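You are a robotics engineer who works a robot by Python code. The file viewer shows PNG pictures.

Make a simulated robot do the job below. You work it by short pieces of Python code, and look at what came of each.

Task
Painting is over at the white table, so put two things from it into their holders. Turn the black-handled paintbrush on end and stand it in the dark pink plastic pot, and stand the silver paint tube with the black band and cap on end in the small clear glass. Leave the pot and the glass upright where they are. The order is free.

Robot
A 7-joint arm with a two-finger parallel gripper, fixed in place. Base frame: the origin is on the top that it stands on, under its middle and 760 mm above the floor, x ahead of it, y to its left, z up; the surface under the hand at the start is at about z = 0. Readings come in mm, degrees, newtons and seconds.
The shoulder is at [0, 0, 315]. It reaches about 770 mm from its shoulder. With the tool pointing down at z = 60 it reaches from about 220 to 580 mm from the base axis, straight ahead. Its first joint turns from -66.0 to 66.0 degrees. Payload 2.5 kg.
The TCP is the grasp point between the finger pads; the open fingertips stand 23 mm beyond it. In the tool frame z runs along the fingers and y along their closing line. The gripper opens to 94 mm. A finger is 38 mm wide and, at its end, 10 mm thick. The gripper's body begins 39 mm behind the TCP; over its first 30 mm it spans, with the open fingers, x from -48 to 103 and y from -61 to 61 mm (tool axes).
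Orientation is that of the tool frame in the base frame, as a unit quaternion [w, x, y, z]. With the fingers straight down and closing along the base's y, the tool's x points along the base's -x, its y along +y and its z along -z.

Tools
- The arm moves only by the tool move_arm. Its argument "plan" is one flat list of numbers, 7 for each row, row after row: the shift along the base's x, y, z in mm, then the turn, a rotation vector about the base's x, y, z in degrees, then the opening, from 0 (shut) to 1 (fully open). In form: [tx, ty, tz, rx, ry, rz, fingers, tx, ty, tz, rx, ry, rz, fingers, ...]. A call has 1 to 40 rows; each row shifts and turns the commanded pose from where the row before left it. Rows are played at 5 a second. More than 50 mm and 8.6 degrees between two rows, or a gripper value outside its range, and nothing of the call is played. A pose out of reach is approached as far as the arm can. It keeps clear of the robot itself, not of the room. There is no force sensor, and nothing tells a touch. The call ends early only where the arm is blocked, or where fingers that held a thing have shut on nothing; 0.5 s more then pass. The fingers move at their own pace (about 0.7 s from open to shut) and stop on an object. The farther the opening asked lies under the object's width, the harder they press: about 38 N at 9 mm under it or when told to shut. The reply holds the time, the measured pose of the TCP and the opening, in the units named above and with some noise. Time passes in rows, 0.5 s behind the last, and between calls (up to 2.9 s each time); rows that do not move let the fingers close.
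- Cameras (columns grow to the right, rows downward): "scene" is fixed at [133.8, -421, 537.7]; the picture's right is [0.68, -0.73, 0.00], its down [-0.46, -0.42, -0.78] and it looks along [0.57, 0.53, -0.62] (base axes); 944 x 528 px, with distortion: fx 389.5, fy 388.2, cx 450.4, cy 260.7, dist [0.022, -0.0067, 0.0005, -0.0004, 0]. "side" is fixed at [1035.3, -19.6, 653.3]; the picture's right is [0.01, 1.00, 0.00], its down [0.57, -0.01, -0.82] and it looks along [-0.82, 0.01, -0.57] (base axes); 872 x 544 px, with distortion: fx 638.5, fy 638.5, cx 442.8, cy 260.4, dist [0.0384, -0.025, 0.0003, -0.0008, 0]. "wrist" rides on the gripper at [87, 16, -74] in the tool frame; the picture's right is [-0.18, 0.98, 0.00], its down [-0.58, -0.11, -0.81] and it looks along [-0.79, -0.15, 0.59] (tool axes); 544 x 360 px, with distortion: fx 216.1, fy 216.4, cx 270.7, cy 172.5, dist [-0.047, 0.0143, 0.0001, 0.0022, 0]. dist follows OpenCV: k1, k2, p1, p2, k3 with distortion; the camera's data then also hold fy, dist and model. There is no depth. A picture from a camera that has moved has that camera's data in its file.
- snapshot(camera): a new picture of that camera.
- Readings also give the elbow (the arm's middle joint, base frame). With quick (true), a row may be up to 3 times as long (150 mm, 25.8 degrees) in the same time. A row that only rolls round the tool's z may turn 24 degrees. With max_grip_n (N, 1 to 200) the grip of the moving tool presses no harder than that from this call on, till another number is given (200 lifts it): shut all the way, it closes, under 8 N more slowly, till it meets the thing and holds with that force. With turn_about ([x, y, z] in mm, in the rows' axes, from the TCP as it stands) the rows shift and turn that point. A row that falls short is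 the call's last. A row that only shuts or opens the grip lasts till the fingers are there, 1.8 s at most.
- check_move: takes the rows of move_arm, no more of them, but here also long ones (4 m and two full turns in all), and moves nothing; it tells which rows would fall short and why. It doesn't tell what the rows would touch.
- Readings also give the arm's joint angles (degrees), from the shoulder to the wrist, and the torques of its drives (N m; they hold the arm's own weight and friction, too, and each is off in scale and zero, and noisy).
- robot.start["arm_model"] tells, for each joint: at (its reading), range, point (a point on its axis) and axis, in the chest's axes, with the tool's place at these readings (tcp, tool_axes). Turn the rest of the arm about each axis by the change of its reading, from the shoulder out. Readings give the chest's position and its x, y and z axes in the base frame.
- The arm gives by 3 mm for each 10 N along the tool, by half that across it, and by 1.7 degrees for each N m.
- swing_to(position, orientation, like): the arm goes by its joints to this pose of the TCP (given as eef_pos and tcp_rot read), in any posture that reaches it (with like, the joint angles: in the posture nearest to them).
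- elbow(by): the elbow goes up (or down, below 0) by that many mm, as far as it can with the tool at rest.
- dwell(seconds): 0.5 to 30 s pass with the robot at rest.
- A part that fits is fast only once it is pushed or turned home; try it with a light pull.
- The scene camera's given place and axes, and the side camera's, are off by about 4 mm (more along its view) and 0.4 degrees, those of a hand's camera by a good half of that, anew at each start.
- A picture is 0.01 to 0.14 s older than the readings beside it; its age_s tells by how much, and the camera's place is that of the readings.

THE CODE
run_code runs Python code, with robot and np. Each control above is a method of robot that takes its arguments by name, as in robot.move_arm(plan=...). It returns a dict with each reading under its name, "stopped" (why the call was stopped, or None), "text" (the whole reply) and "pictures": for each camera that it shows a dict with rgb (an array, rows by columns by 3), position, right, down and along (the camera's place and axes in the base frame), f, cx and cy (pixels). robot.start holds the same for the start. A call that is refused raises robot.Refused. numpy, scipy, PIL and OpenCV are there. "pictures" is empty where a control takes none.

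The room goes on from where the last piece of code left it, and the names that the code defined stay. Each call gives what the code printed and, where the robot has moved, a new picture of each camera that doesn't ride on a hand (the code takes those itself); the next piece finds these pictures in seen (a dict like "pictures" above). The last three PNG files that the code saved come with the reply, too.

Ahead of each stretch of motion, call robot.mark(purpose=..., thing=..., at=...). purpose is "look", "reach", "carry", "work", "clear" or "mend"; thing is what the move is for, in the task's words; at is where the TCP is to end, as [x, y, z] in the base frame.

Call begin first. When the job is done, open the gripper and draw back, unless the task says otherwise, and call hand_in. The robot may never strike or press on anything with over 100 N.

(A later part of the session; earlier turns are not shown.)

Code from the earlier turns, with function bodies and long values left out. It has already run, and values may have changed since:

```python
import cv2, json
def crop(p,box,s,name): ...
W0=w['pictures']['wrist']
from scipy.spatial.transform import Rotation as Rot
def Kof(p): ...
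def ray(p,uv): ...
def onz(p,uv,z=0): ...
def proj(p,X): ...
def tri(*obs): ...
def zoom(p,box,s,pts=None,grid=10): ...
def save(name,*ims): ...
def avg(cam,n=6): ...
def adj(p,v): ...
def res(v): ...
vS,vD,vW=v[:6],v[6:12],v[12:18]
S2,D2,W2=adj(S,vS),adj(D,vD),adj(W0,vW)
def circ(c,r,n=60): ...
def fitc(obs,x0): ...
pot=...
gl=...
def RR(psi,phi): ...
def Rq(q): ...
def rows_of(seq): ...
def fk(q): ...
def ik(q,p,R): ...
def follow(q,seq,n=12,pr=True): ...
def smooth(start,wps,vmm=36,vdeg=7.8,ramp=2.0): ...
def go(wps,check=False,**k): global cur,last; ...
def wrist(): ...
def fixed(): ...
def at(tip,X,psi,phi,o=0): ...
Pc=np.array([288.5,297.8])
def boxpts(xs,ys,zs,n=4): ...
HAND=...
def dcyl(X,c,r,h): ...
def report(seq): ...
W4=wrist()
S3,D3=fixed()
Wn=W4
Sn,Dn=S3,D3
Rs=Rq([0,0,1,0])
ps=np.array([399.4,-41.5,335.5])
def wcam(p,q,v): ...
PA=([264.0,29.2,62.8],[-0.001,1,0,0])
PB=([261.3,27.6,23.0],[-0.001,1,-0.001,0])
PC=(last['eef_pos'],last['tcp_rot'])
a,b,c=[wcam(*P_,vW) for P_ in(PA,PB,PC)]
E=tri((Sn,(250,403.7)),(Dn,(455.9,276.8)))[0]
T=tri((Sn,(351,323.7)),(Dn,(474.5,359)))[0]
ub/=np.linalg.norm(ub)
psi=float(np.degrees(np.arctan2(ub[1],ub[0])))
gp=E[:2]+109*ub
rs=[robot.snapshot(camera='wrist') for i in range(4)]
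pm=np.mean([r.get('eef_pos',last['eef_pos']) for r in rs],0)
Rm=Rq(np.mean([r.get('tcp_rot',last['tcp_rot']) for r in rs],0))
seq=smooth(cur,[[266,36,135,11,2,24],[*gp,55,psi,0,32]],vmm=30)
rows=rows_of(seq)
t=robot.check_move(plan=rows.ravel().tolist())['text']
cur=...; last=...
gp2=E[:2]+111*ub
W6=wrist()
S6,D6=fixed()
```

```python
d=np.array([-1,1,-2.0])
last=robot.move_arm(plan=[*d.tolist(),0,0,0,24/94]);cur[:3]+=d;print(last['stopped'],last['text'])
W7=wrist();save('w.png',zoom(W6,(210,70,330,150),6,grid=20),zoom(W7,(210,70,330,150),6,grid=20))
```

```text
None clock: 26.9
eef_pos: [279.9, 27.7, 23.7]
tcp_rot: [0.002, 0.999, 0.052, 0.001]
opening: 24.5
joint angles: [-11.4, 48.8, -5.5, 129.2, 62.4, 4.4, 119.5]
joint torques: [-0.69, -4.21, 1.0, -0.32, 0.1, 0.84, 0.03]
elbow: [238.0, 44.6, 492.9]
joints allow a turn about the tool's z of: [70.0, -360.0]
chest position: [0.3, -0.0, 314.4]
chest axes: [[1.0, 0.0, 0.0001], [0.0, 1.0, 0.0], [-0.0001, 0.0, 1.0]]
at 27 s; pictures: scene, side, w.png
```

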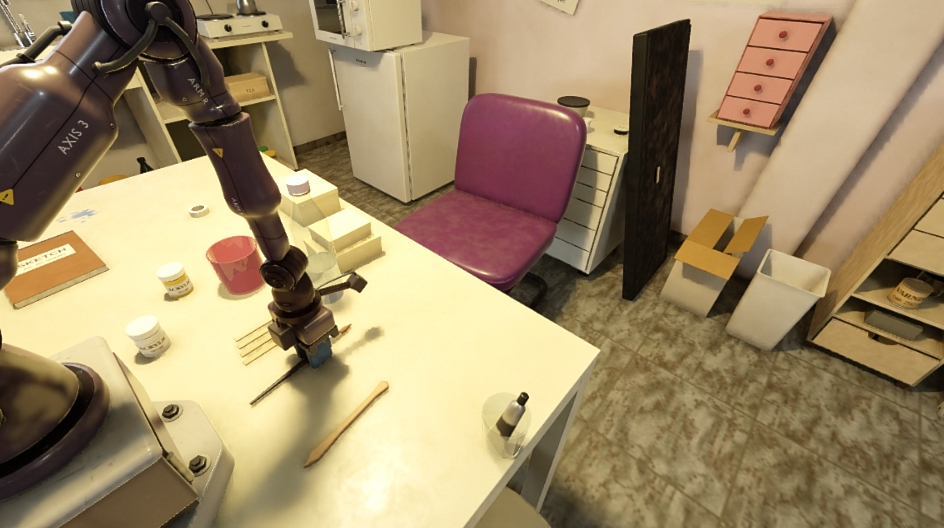

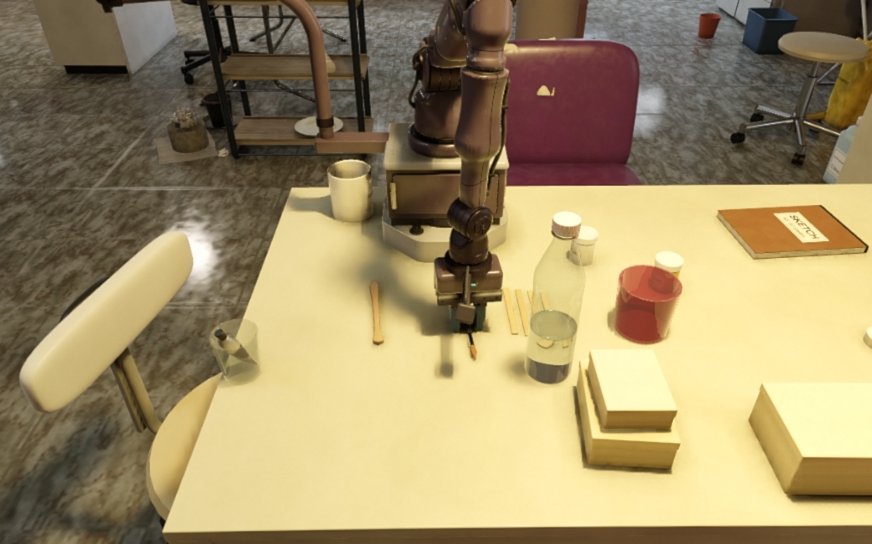

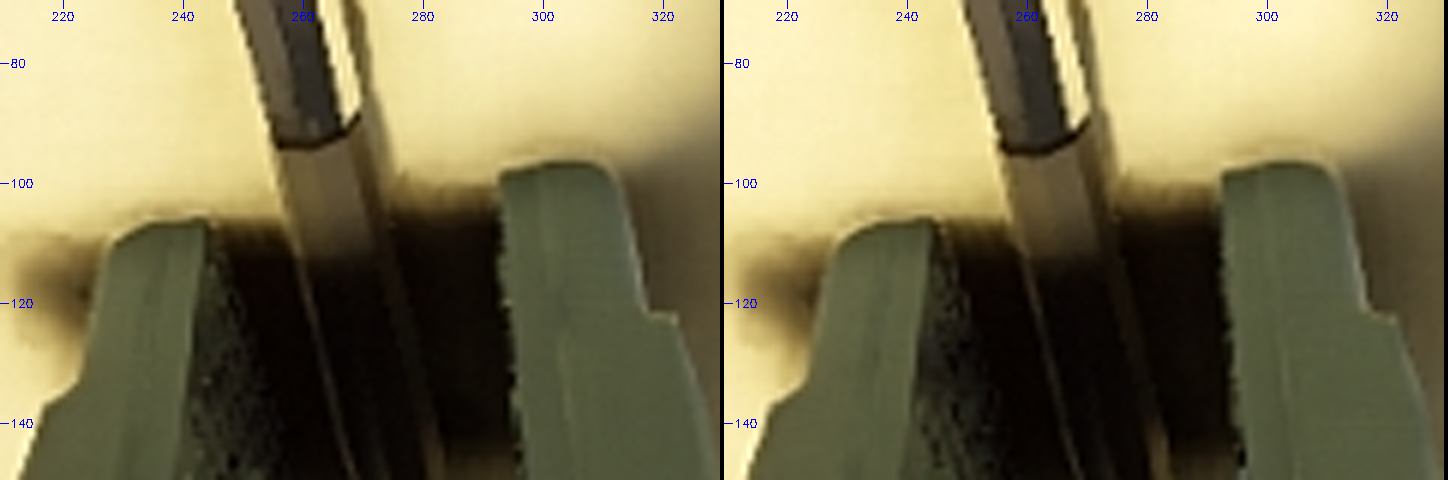

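```python
d=np.array([0,0,1.6])
last=robot.move_arm(plan=[*d.tolist(),0,0,0,18/94, 0,0,0,0,0,0,0],max_grip_n=200);cur[:3]+=d;cur[5]=0;print(last['stopped'],last['text'])
W8=wrist();save('w.png',zoom(W8,(190,0,360,210),5,grid=20))
pg=np.array(last['eef_pos']);print((pg[:2]-E[:2])@ub)
```

```text
None clock: 27.6
eef_pos: [278.5, 31.0, 22.6]
tcp_rot: [0.002, 0.999, 0.052, 0.0]
opening: 7.6
joint angles: [-11.3, 48.8, -5.1, 129.5, 62.6, 4.1, 119.4]
joint torques: [0.12, -7.08, -0.34, -1.56, 0.05, 0.1, 0.05]
elbow: [238.0, 44.6, 492.9]
joints allow a turn about the tool's z of: [70.0, -360.0]
chest position: [0.3, -0.0, 314.4]
chest axes: [[1.0, 0.0, 0.0], [0.0, 1.0, 0.0], [0.0, 0.0, 1.0]]
113.34734041458249
at 28 s; pictures: scene, side, w.png
```

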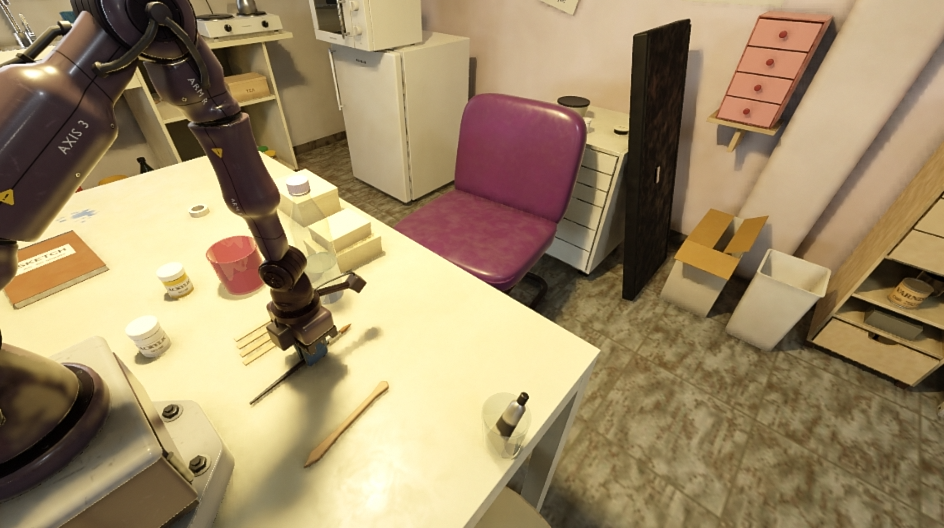

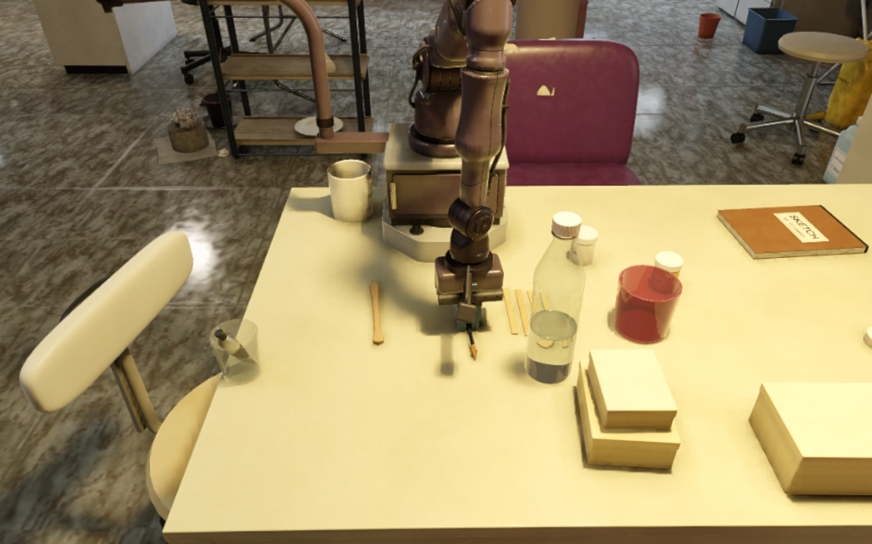

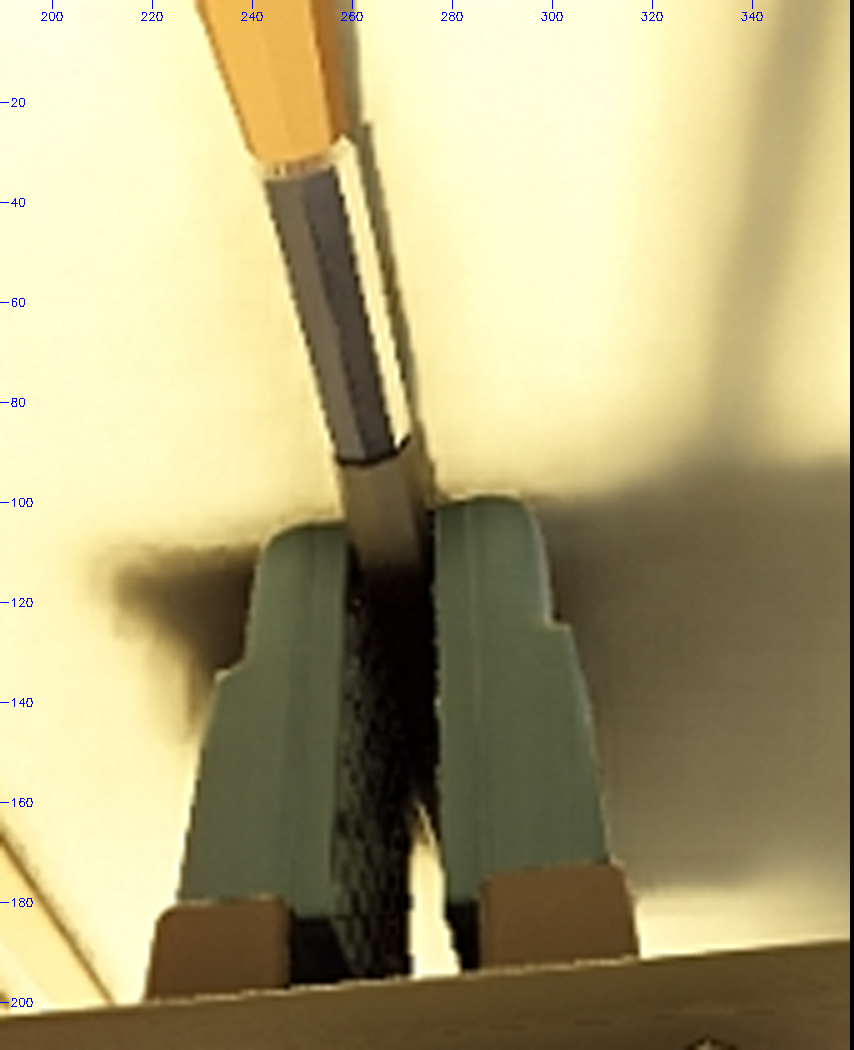

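```python
tipB=np.array([-113.3,0,18.5]);BR=np.array([[x,0,18.5] for x in np.linspace(-113.3,84,25)])
robot.mark(purpose='carry',thing='black-handled paintbrush',at=[float(round(x)) for x in at(tipB,[*Pc,4],66,67)[:3]])
w=cur.copy();w[2]+=27;w[0]-=2
go([w],vmm=10)
W9=wrist();S9,D9=fixed();save('w.png',zoom(W8,(200,0,340,210),5,grid=20),zoom(W9,(200,0,340,210),5,grid=20))
p=np.array(last['eef_pos']);R=Rq(last['tcp_rot']);save('a.png',zoom(S9,(235,295,365,415),7,p+BR@R.T))
```

```text
5 rows every row is in reach
None clock: 28.9
eef_pos: [276.2, 31.0, 49.2]
tcp_rot: [0.002, 0.999, 0.052, 0.001]
opening: 7.6
joint angles: [-18.7, 43.8, -12.7, 132.0, 60.8, 9.8, 123.1]
joint torques: [-0.01, -7.56, -0.84, -1.44, -0.05, 0.15, 0.06]
elbow: [218.0, 68.3, 513.1]
joints allow a turn about the tool's z of: [60.0, -360.0]
chest position: [0.3, -0.0, 314.4]
chest axes: [[1.0, 0.0, 0.0], [0.0, 1.0, 0.0], [0.0, 0.0, 1.0]]
at 29 s; pictures: scene, side, w.png, a.png
```

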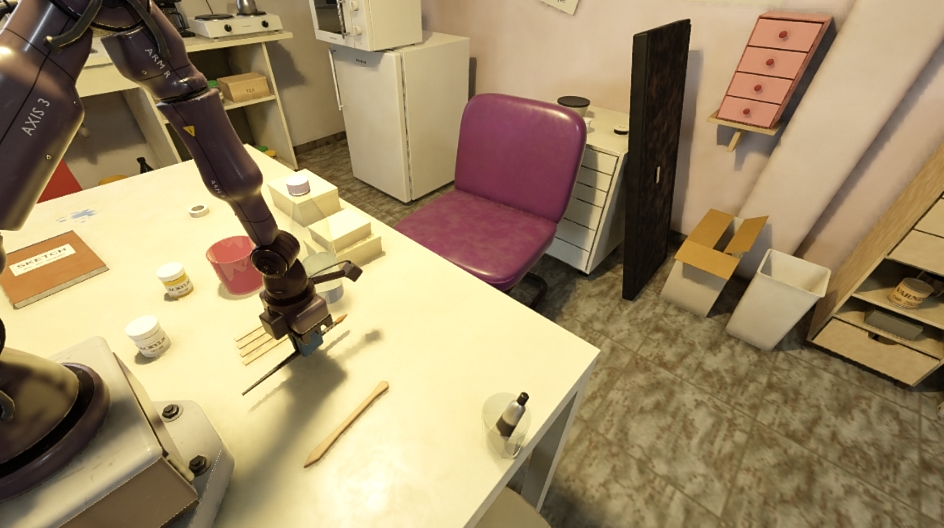

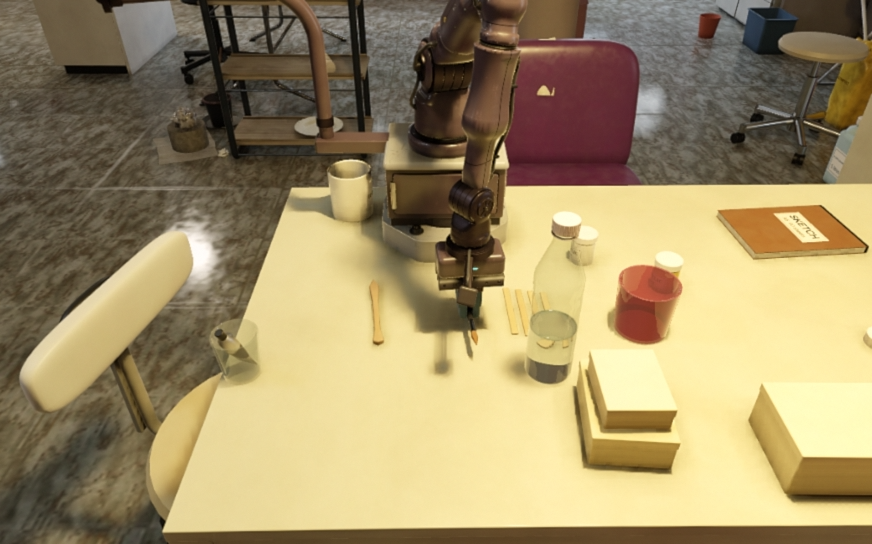

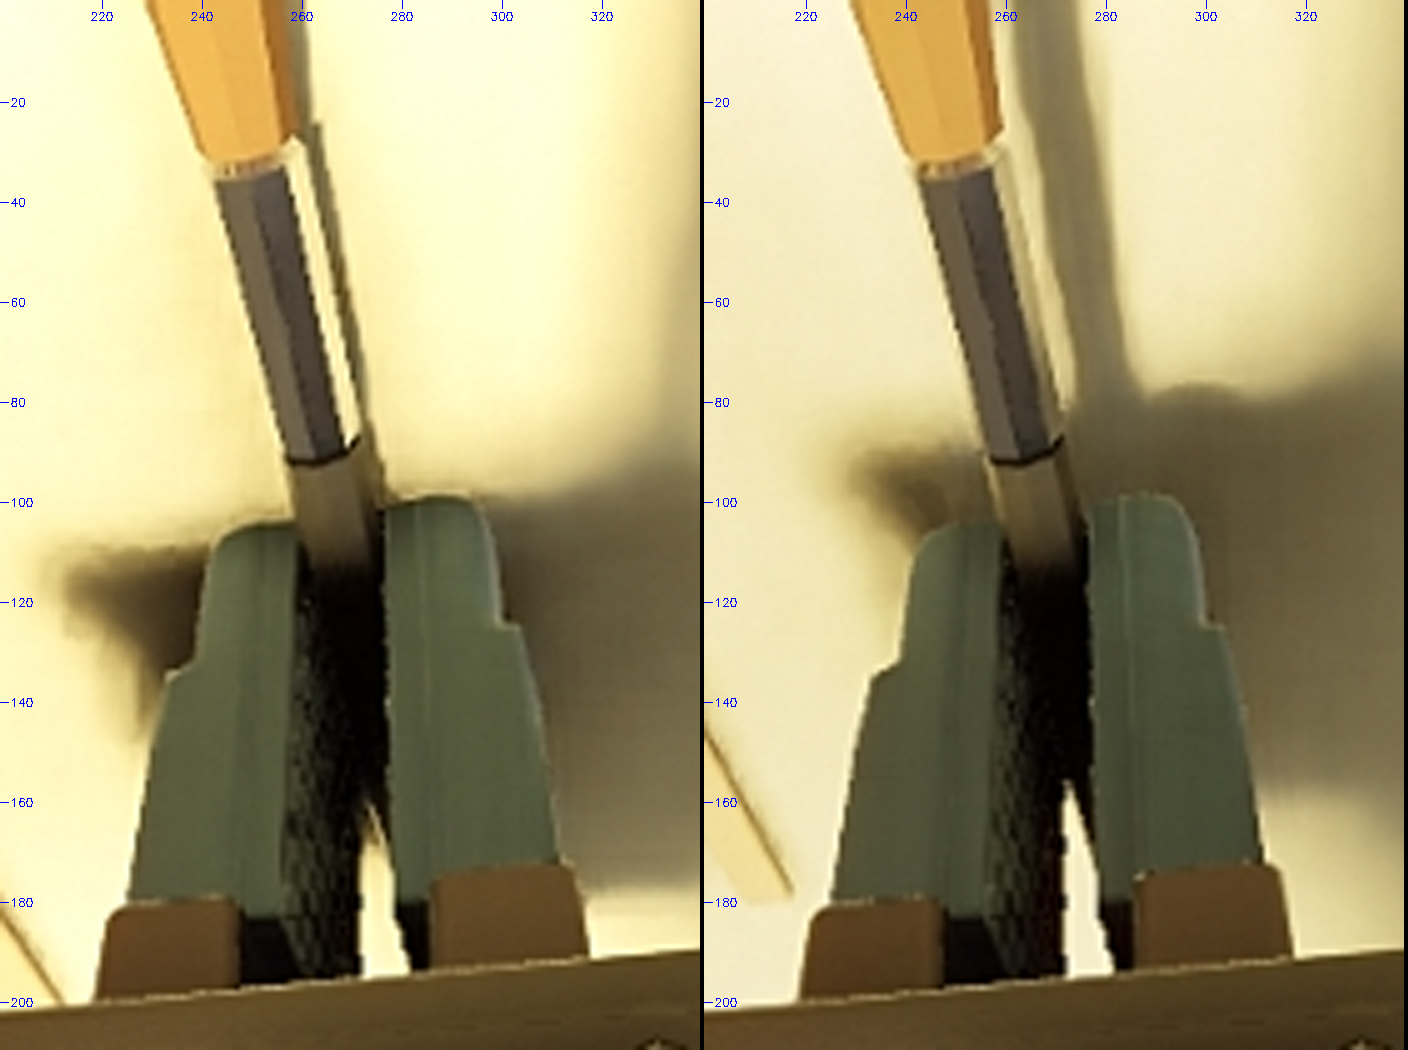

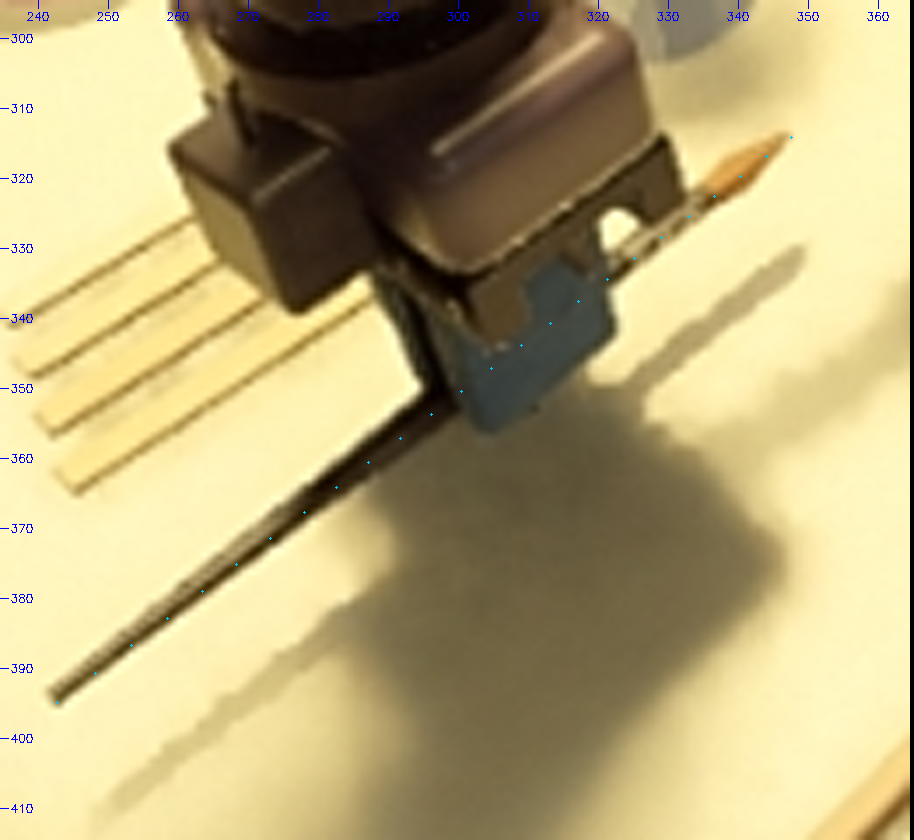

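```python
cur[:3]=last['eef_pos']
wps=[[262,34,165,15,4,0],[252,105,224,48,19,0],[264,222,232,64,45,0],at(tipB,[*Pc,108],66,71)]
seq=go(wps,check=True,vdeg=6.5,vmm=28);report(seq)
print(robot.check_move(plan=rows_of(np.vstack([seq,at(tipB,[*Pc,4],66,68)])).ravel().tolist())['text'])
bot=lambda X:min(dcyl(X,[380,141],36,190),dcyl(X,[380,141],27,210),dcyl(X,[380,141],17,252))
if min(bot(s[:3]+np.vstack([HAND,BR])@RR(*s[3:5]).T) for s in seq)>25:
    go(wps,vdeg=6.5,vmm=28)
    p=np.array(last['eef_pos']);R=Rq(last['tcp_rot']);print(p+R@tipB)
    pts=np.vstack([p+BR@R.T,circ(pot[0][:3],pot[0][3])])
    W4=wrist();S3,D3=fixed();save('w.png',zoom(W9,(200,0,340,210),4,grid=20),zoom(W4,(200,0,340,210),4,grid=20));save('a.png',zoom(S3,(150,120,300,300),5,pts),zoom(D3,(600,130,760,350),4,pts))
```

```text
21 rows every row is in reach
[276.  31.  49.   6.   0.] bottle 59 67 pot 164 219 jar 203 base 40 wr-sh 294 foot [164.  19.  31.]
[275.  31.  56.   6.   0.] bottle 58 67 pot 165 219 jar 203 base 39 wr-sh 291 foot [163.  19.  37.]
[273.  31.  76.   7.   0.] bottle 57 67 pot 167 218 jar 204 base 39 wr-sh 282 foot [161.  18.  57.]
[270.  32. 104.   8.   1.] bottle 53 65 pot 173 216 jar 207 base 39 wr-sh 272 foot [158.  15.  83.]
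[267.  32. 131.  10.   2.] bottle 49 62 pot 183 214 jar 215 base 36 wr-sh 263 foot [156.  12. 108.]
[263.  33. 158.  14.   3.] bottle 53 58 pot 197 214 jar 226 base 34 wr-sh 255 foot [154.   7. 133.]
[260.  38. 180.  19.   6.] bottle 48 48 pot 202 210 jar 237 base 35 wr-sh 248 foot [155.   2. 151.]
[257.  48. 194.  25.   8.] bottle 39 36 pot 198 201 jar 239 base 38 wr-sh 244 foot [158.   1. 160.]
[255.  60. 204.  31.  10.] bottle 43 29 pot 193 192 jar 239 base 43 wr-sh 241 foot [163.   4. 166.]
[254.  73. 213.  37.  13.] bottle 51 33 pot 187 184 jar 236 base 49 wr-sh 238 foot [169.   9. 170.]
[253.  88. 219.  43.  15.] bottle 59 40 pot 180 177 jar 230 base 57 wr-sh 237 foot [176.  17. 171.]
[252. 105. 224.  48.  19.] bottle 66 55 pot 172 173 jar 222 base 67 wr-sh 235 foot [184.  30. 170.]
[253. 126. 227.  53.  23.] bottle 62 72 pot 162 169 jar 210 base 80 wr-sh 234 foot [194.  49. 165.]
[255. 149. 229.  57.  28.] bottle 64 85 pot 153 161 jar 195 base 97 wr-sh 234 foot [205.  73. 159.]
[257. 174. 231.  60.  34.] bottle 63 92 pot 143 149 jar 178 base 118 wr-sh 236 foot [215. 101. 152.]
[261. 199. 232.  63.  40.] bottle 65 98 pot 130 132 jar 161 base 142 wr-sh 239 foot [226. 132. 145.]
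[264. 225. 232.  64.  46.] bottle 68 105 pot 122 108 jar 146 base 168 wr-sh 243 foot [236. 165. 138.]
[270. 249. 231.  65.  52.] bottle 67 109 pot 118 77 jar 139 base 197 wr-sh 249 foot [247. 199. 130.]
[278. 272. 229.  65.  58.] bottle 70 115 pot 116 47 jar 141 base 229 wr-sh 259 foot [260. 232. 122.]
[287. 294. 225.  66.  65.] bottle 72 128 pot 114 31 jar 151 base 261 wr-sh 272 foot [274. 265. 115.]
[294. 310. 222.  66.  69.] bottle 70 141 pot 105 26 jar 164 base 286 wr-sh 283 foot [285. 290. 110.]
[296. 316. 221.  66.  71.] bottle 70 146 pot 103 24 jar 169 base 295 wr-sh 288 foot [289. 298. 108.]
every row is in reach
21 rows every row is in reach
None clock: 33.6
eef_pos: [296.9, 314.8, 219.8]
tcp_rot: [-0.317, 0.683, 0.442, 0.487]
opening: 7.6
joint angles: [-53.1, 32.8, -18.7, 133.3, 145.7, 63.2, 18.0]
joint torques: [0.55, -7.85, -0.67, -3.11, 0.31, 1.08, 0.06]
elbow: [117.9, 142.4, 553.9]
joints allow a turn about the tool's z of: [210.0, -190.0]
chest position: [0.3, -0.0, 314.4]
chest axes: [[1.0, 0.0, 0.0], [0.0, 1.0, 0.0], [0.0, 0.0, 1.0]]
[288.78617284 297.34168168 106.62529907]
at 34 s; pictures: scene, side, w.png, a.png
```

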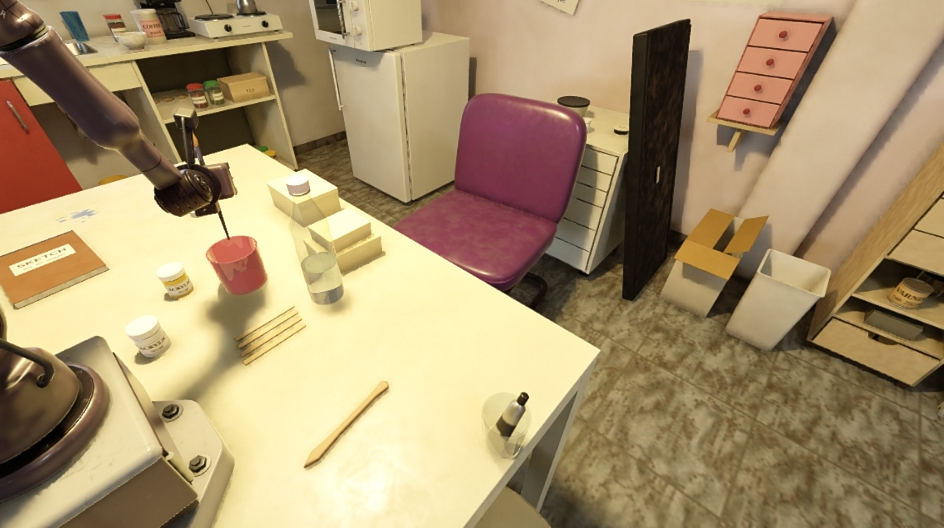

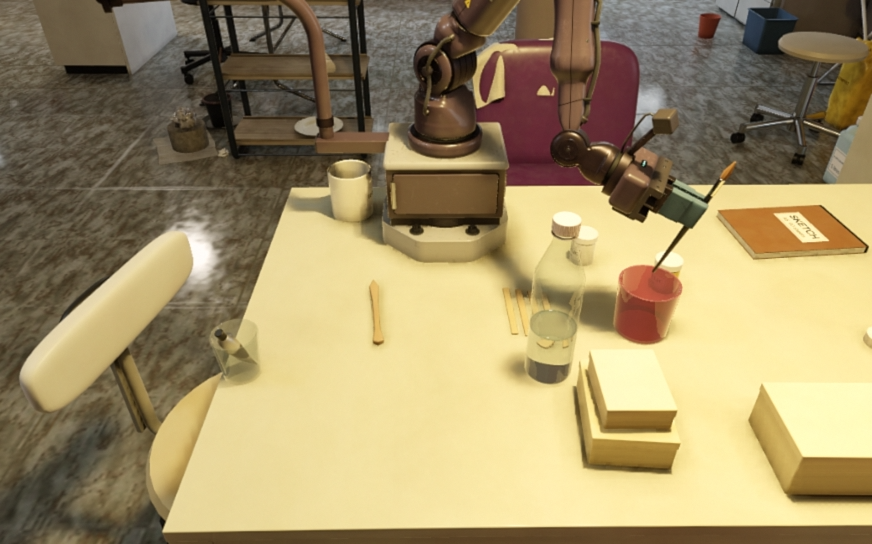

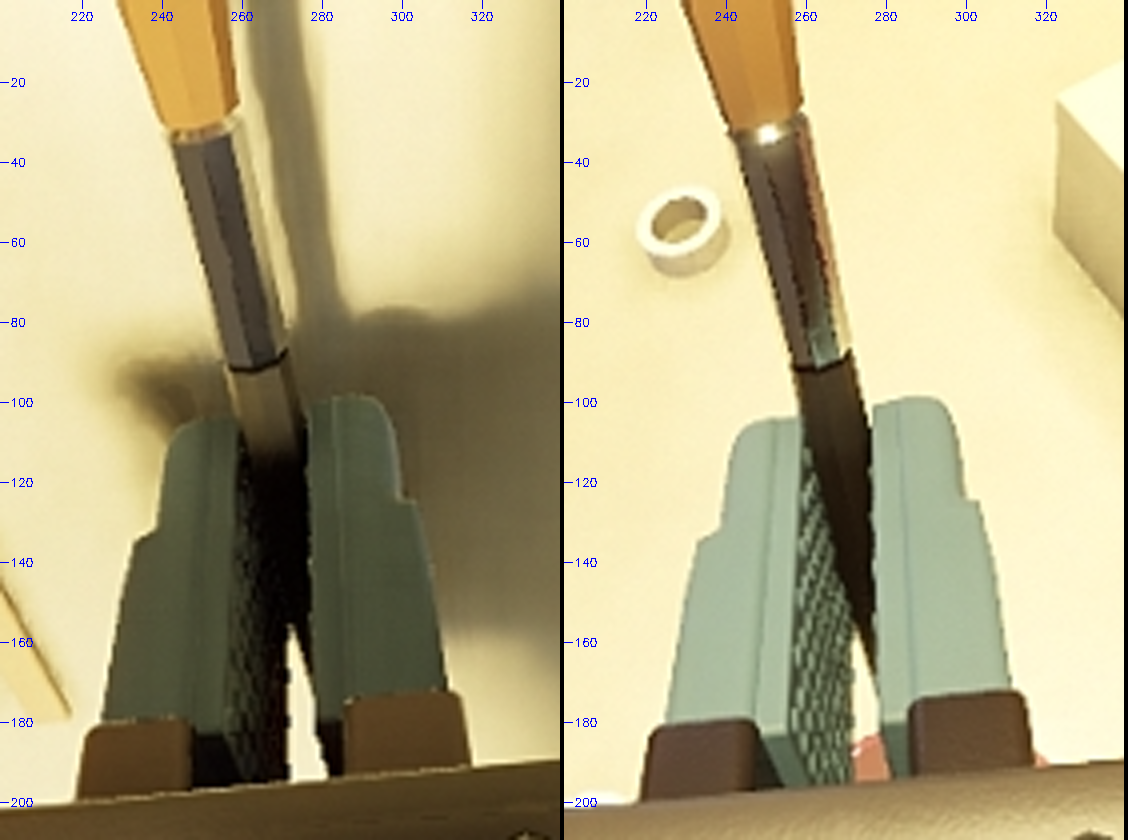

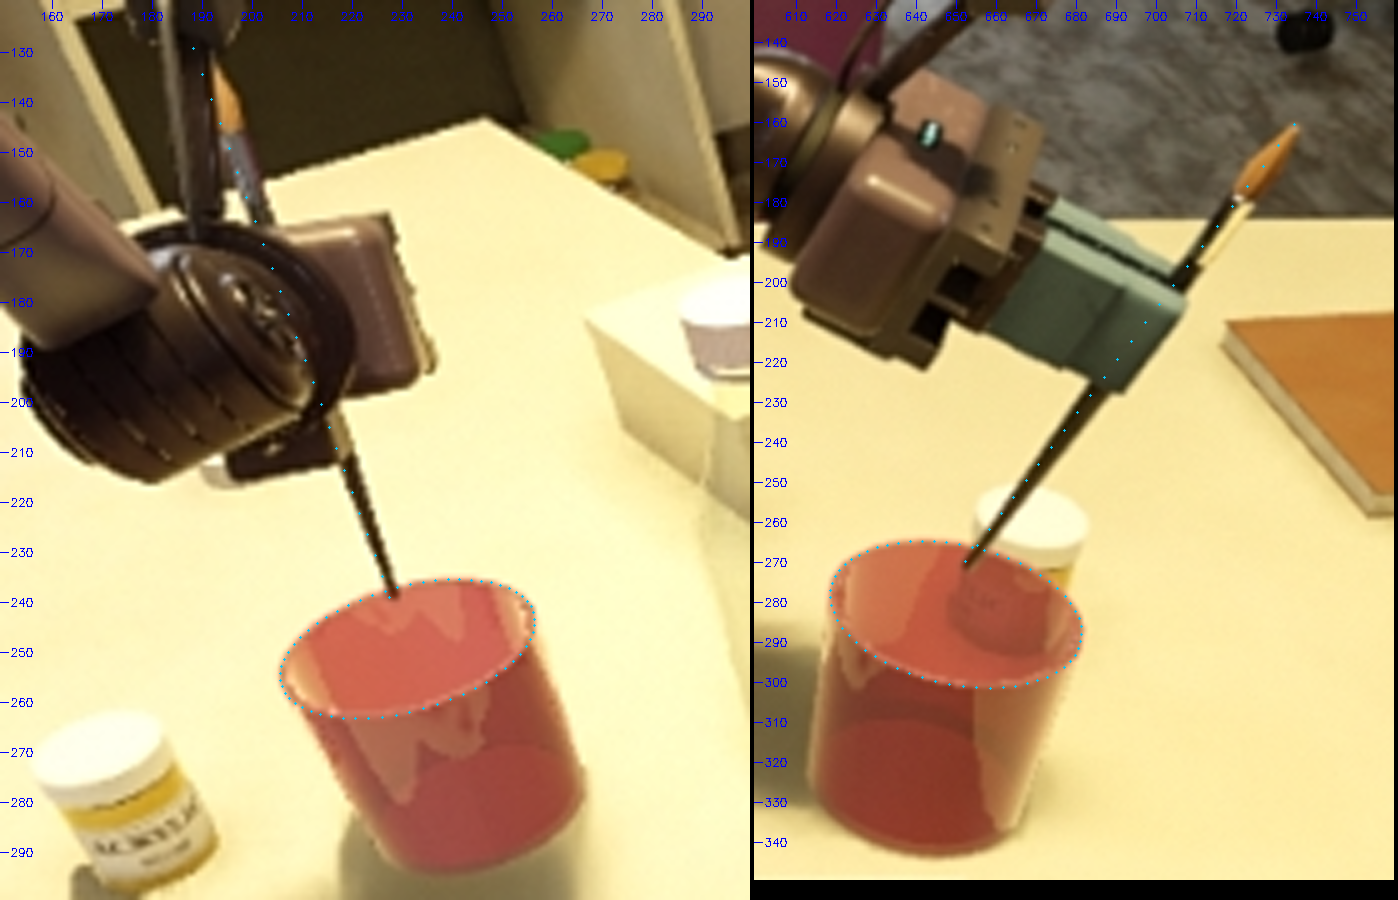

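```python
ft=tri((S3,(228.5,239.3)),(D3,(652.8,271.5)));print(ft)
off=ft[0]-np.array([*Pc,108]);print(off);off=np.clip(off,-3,3)
h=np.array([np.cos(np.radians(66)),np.sin(np.radians(66))])
tgt=np.array([*(Pc-3*h),5.5])-off
go([at(tipB,tgt,66,64.5)],vmm=20)
p=np.array(last['eef_pos']);R=Rq(last['tcp_rot']);print(p+R@tipB)
pts=np.vstack([p+BR@R.T,circ(pot[0][:3],pot[0][3])])
W4=wrist();S3,D3=fixed();save('w.png',zoom(W4,(170,0,380,210),4,grid=20));save('a.png',zoom(S3,(170,170,290,300),6,pts),zoom(D3,(590,200,750,350),6,pts))
```

```text
(array([290.3, 297.9, 104.5]), [0.1, 0.1])
[ 1.8  0.1 -3.5]
8 rows every row is in reach
None clock: 35.5
eef_pos: [298.9, 324.1, 119.4]
tcp_rot: [-0.291, 0.71, 0.46, 0.448]
opening: 7.6
joint angles: [-49.7, 50.6, -12.4, 125.5, 151.2, 64.9, 11.8]
joint torques: [0.45, -9.77, -0.97, -2.45, 0.1, 1.04, 0.05]
elbow: [164.4, 188.8, 486.7]
joints allow a turn about the tool's z of: [220.0, -190.0]
chest position: [0.3, -0.0, 314.4]
chest axes: [[1.0, 0.0, 0.0], [0.0, 1.0, 0.0], [0.0, 0.0, 1.0]]
[285.7355793  294.93500282   9.14919063]
at 35 s; pictures: scene, side, w.png, a.png
```

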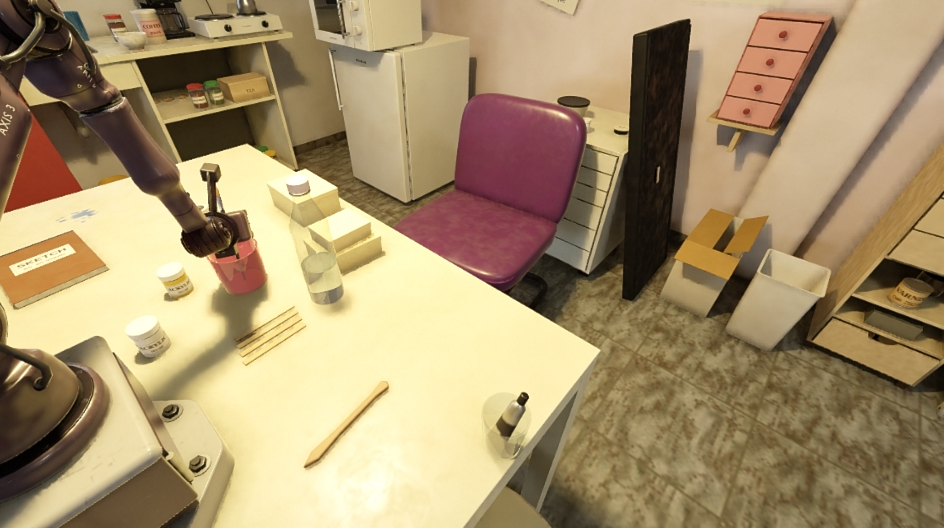

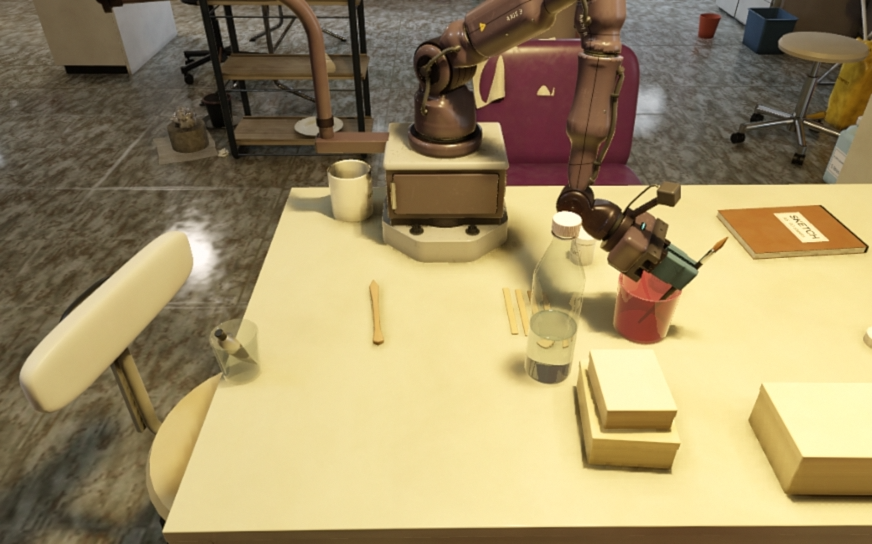

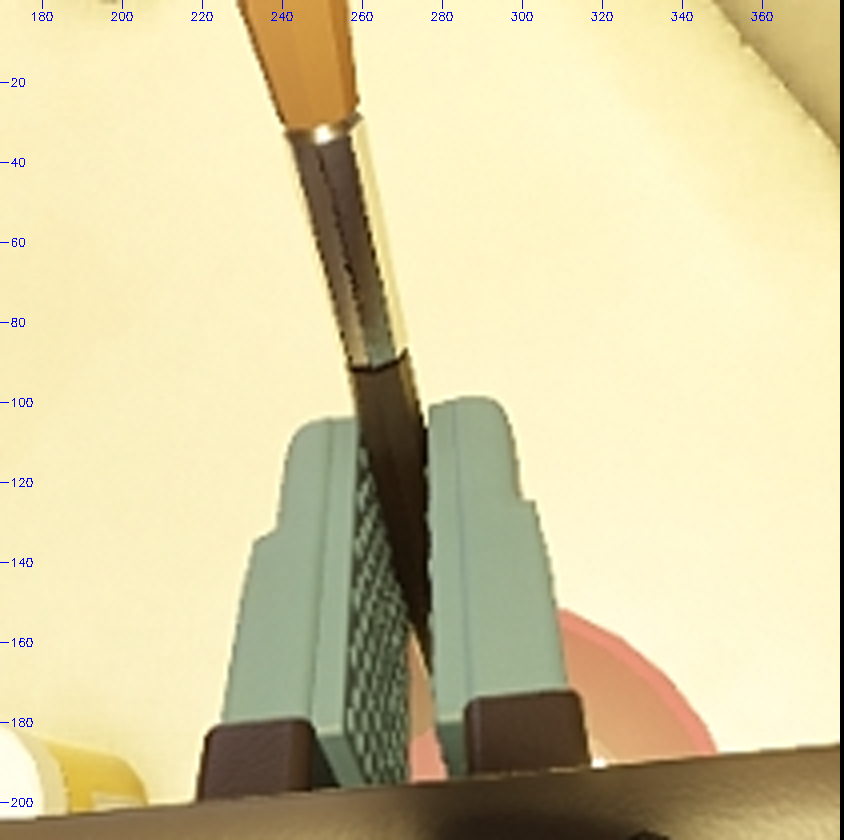

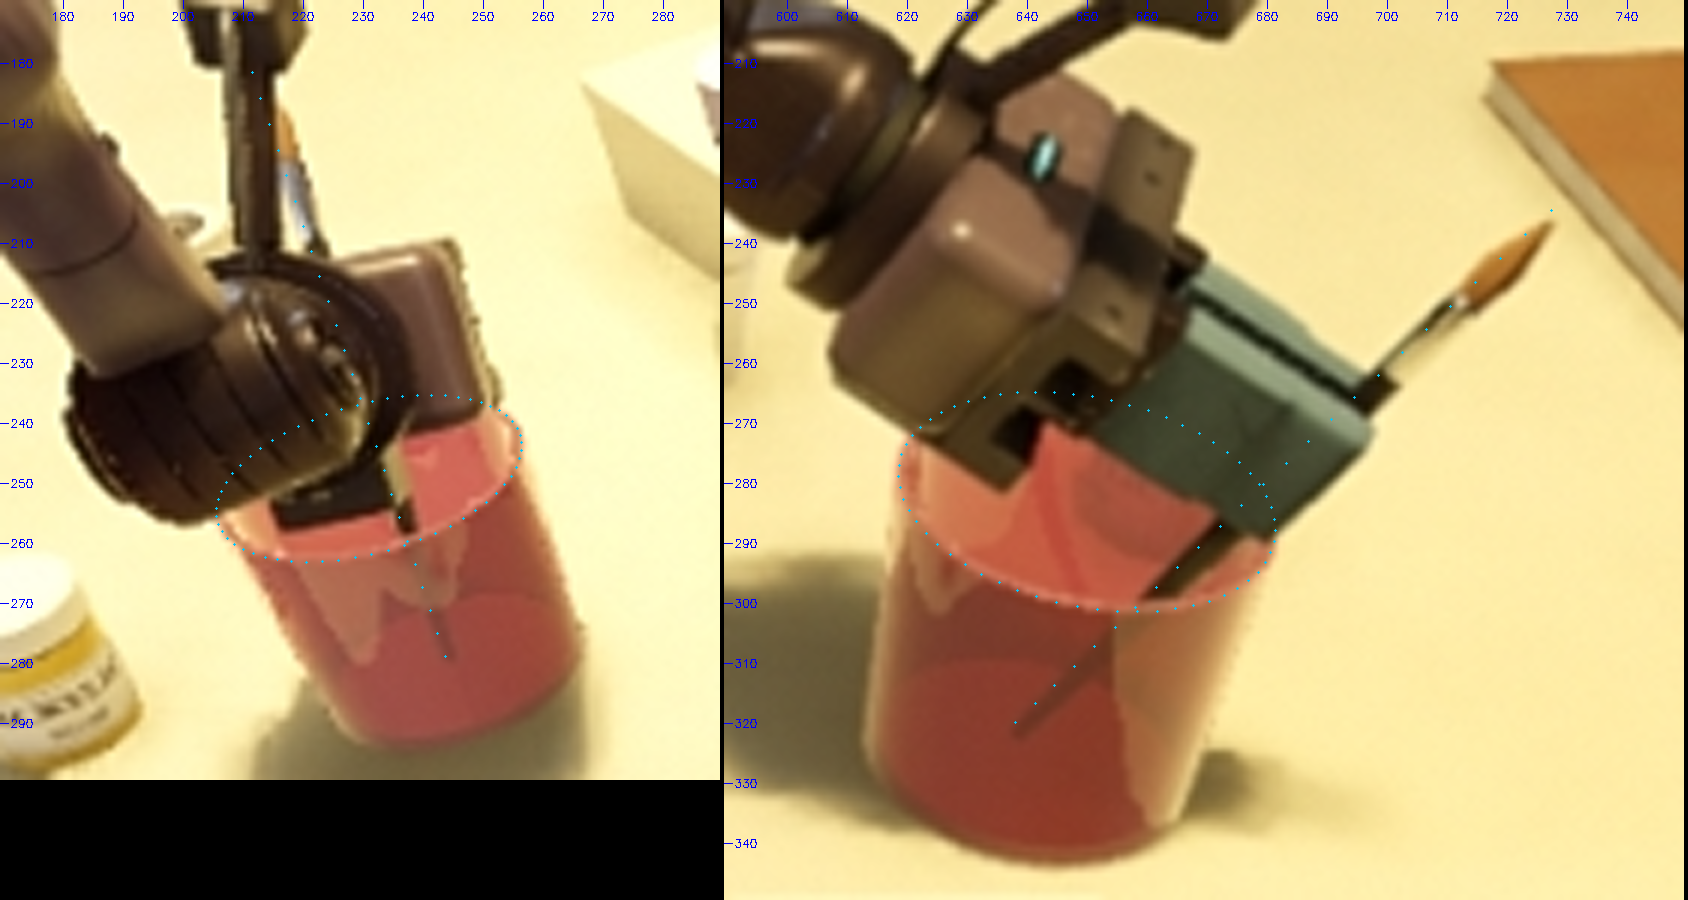

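```python
ft=tri((S3,(244.7,280)),(D3,(638,322.3)));print(ft)
dz=float(np.clip(ft[0][2]-4.5,0,2))
s0=cur.copy();s1=s0.copy();s1[2]-=dz;s1[5]=14;s2=s1.copy();s2[5]=24;s3=s2.copy();s3[5]=34
end=[*(s0[:2]-45*h-[8,0]),225,66,58,60];mid=[*(s0[:2]-22*h),s0[2]+28,66,64,44]
seq=np.vstack([s0,s1,s2,s3,smooth(s3,[mid,end],vmm=26)[1:]]);report(seq[3:])
rows=rows_of(seq);t=robot.check_move(plan=rows.ravel().tolist())['text'];print(t)
if 'every row' in t:
    robot.mark(purpose='clear',thing='black-handled paintbrush',at=[float(round(x)) for x in end[:3]])
    last=robot.move_arm(plan=rows.ravel().tolist());cur=seq[-1].copy();print(last['stopped'],last['text'])
    pts=np.vstack([circ(pot[0][:3],pot[0][3]),circ(gl[0][:3],gl[0][3])])
    S3,D3=fixed();save('a.png',zoom(S3,(170,170,290,300),6,pts),zoom(D3,(590,200,770,350),6,pts));save('b.png',zoom(S3,(470,380,545,470),7,pts),zoom(D3,(200,310,275,400),7,pts))
```

```text
(array([286.8, 295.3,   5. ]), [0.0, 0.0])
[299. 324. 118.  66.  64.] bottle 63 145 pot 6 -43 jar 157 base 285 wr-sh 323 foot [285. 295.   8.]
[297. 320. 123.  66.  64.] bottle 62 142 pot 10 -43 jar 155 base 282 wr-sh 318 foot [284. 291.  12.]
[293. 310. 136.  66.  64.] bottle 59 136 pot 24 -36 jar 148 base 271 wr-sh 304 foot [279. 280.  26.]
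[287. 300. 157.  66.  64.] bottle 59 131 pot 46 -20 jar 139 base 258 wr-sh 287 foot [273. 269.  47.]
[281. 292. 179.  66.  62.] bottle 61 127 pot 68 -4 jar 132 base 248 wr-sh 274 foot [267. 259.  70.]
[277. 286. 202.  66.  60.] bottle 68 125 pot 90 15 jar 130 base 241 wr-sh 265 foot [260. 249.  94.]
[273. 284. 219.  66.  59.] bottle 76 125 pot 107 34 jar 132 base 233 wr-sh 261 foot [256. 244. 113.]
[272. 283. 225.  66.  58.] bottle 79 126 pot 113 40 jar 134 base 231 wr-sh 261 foot [254. 243. 119.]
every row is in reach
None clock: 38.5
eef_pos: [274.7, 279.9, 224.2]
tcp_rot: [-0.265, 0.735, 0.474, 0.407]
opening: 59.9
joint angles: [-49.2, 21.2, -15.5, 139.2, 136.5, 45.1, 21.5]
joint torques: [0.5, -6.91, -0.36, -3.13, 0.27, 1.12, 0.0]
elbow: [91.8, 96.5, 585.9]
joints allow a turn about the tool's z of: [200.0, -200.0]
chest position: [0.3, -0.0, 314.4]
chest axes: [[1.0, 0.0, 0.0], [0.0, 1.0, 0.0], [0.0, 0.0, 1.0]]
at 39 s; pictures: scene, side, a.png, b.png
```

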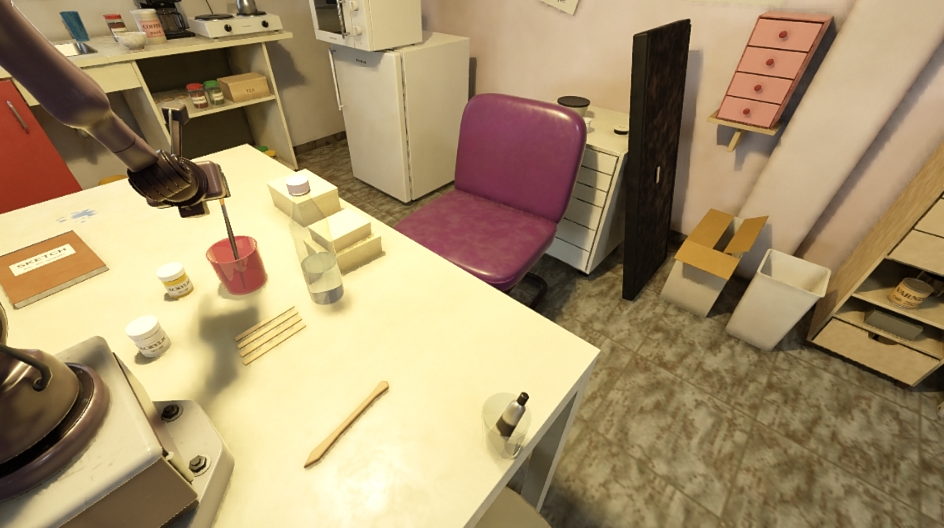

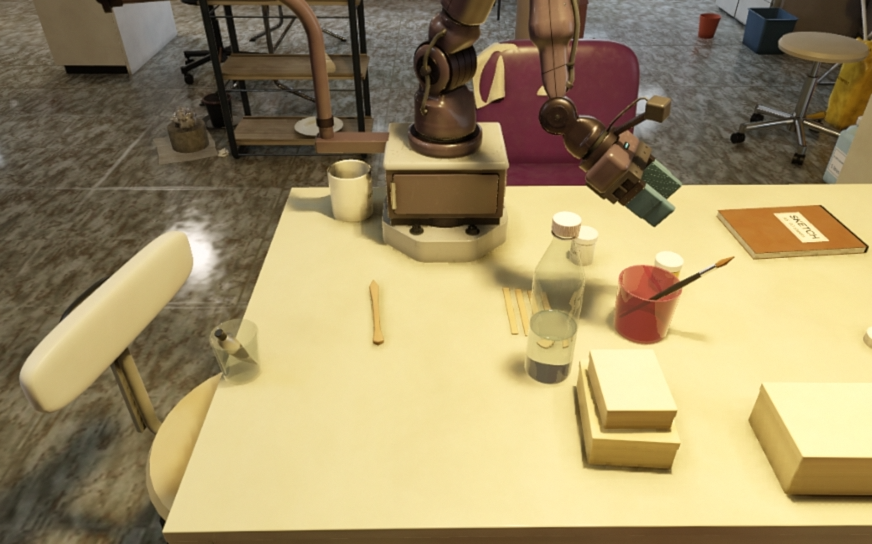

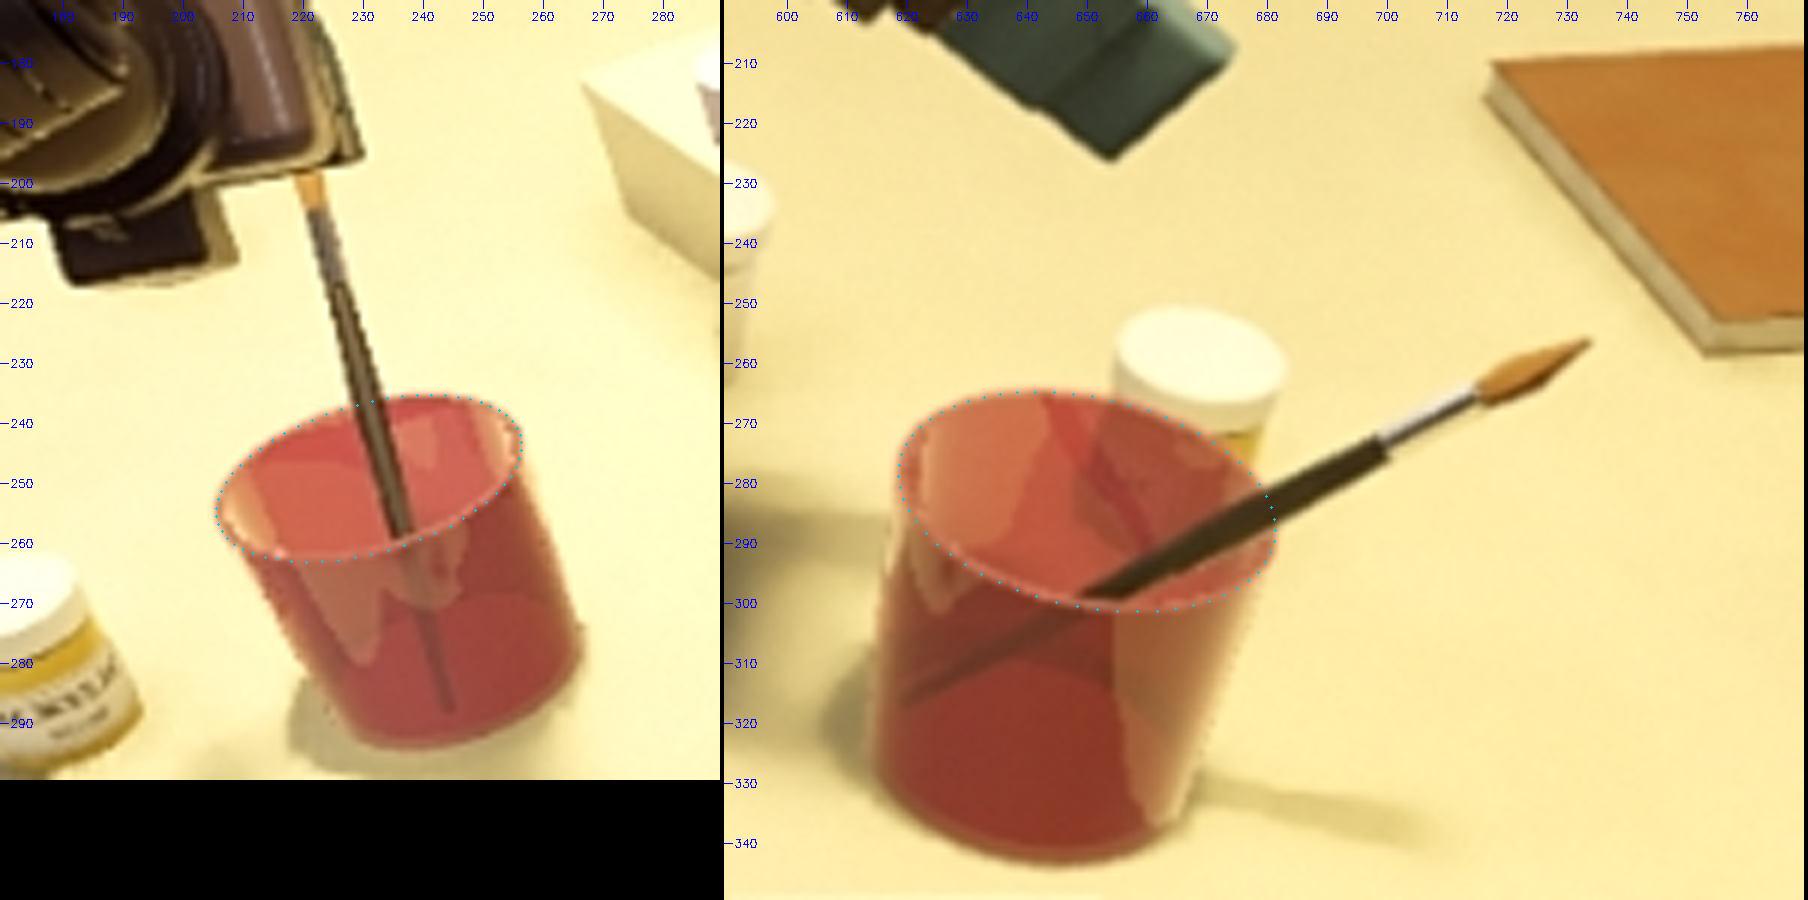

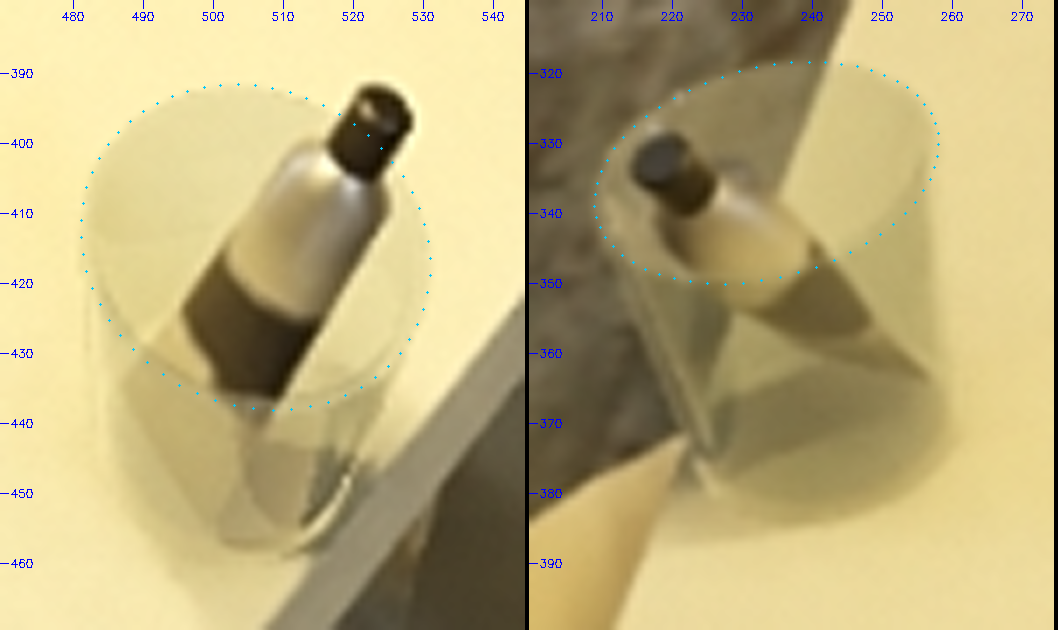

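```python
f=tri((S3,(244.6,288.3)),(D3,(619.5,316.5)));j=tri((S3,(221.8,204.5)),(D3,(715.3,265)));d=j[0]-f[0]
print('brush',f,j,np.linalg.norm(d),np.degrees(np.arccos(d[2]/np.linalg.norm(d))))
c=tri((S3,(524.7,395.3)),(D3,(218,332)));print('tube cap',c,np.degrees(np.arccos((c[0][2]-5)/98.6)))
S4,D4=fixed();print(np.abs(D4['rgb'][240:345,610:745].astype(int)-D3['rgb'][240:345,610:745]).max())
save('a.png',zoom(dict(D2,rgb=(D2['rgb']//2+D4['rgb']//2)),(150,140,872,520),2,grid=50))
```

```text
brush (array([274.8, 269.4,   6.6]), [0.2, 0.2]) (array([320.7, 368.9, 137.9]), [0.5, 0.5]) 171.0168120390507 39.84676804142785
tube cap (array([ 400.4, -298.7,   93.9]), [0.1, 0.1]) 25.627807092154317
5
at 39 s; pictures: a.png
```

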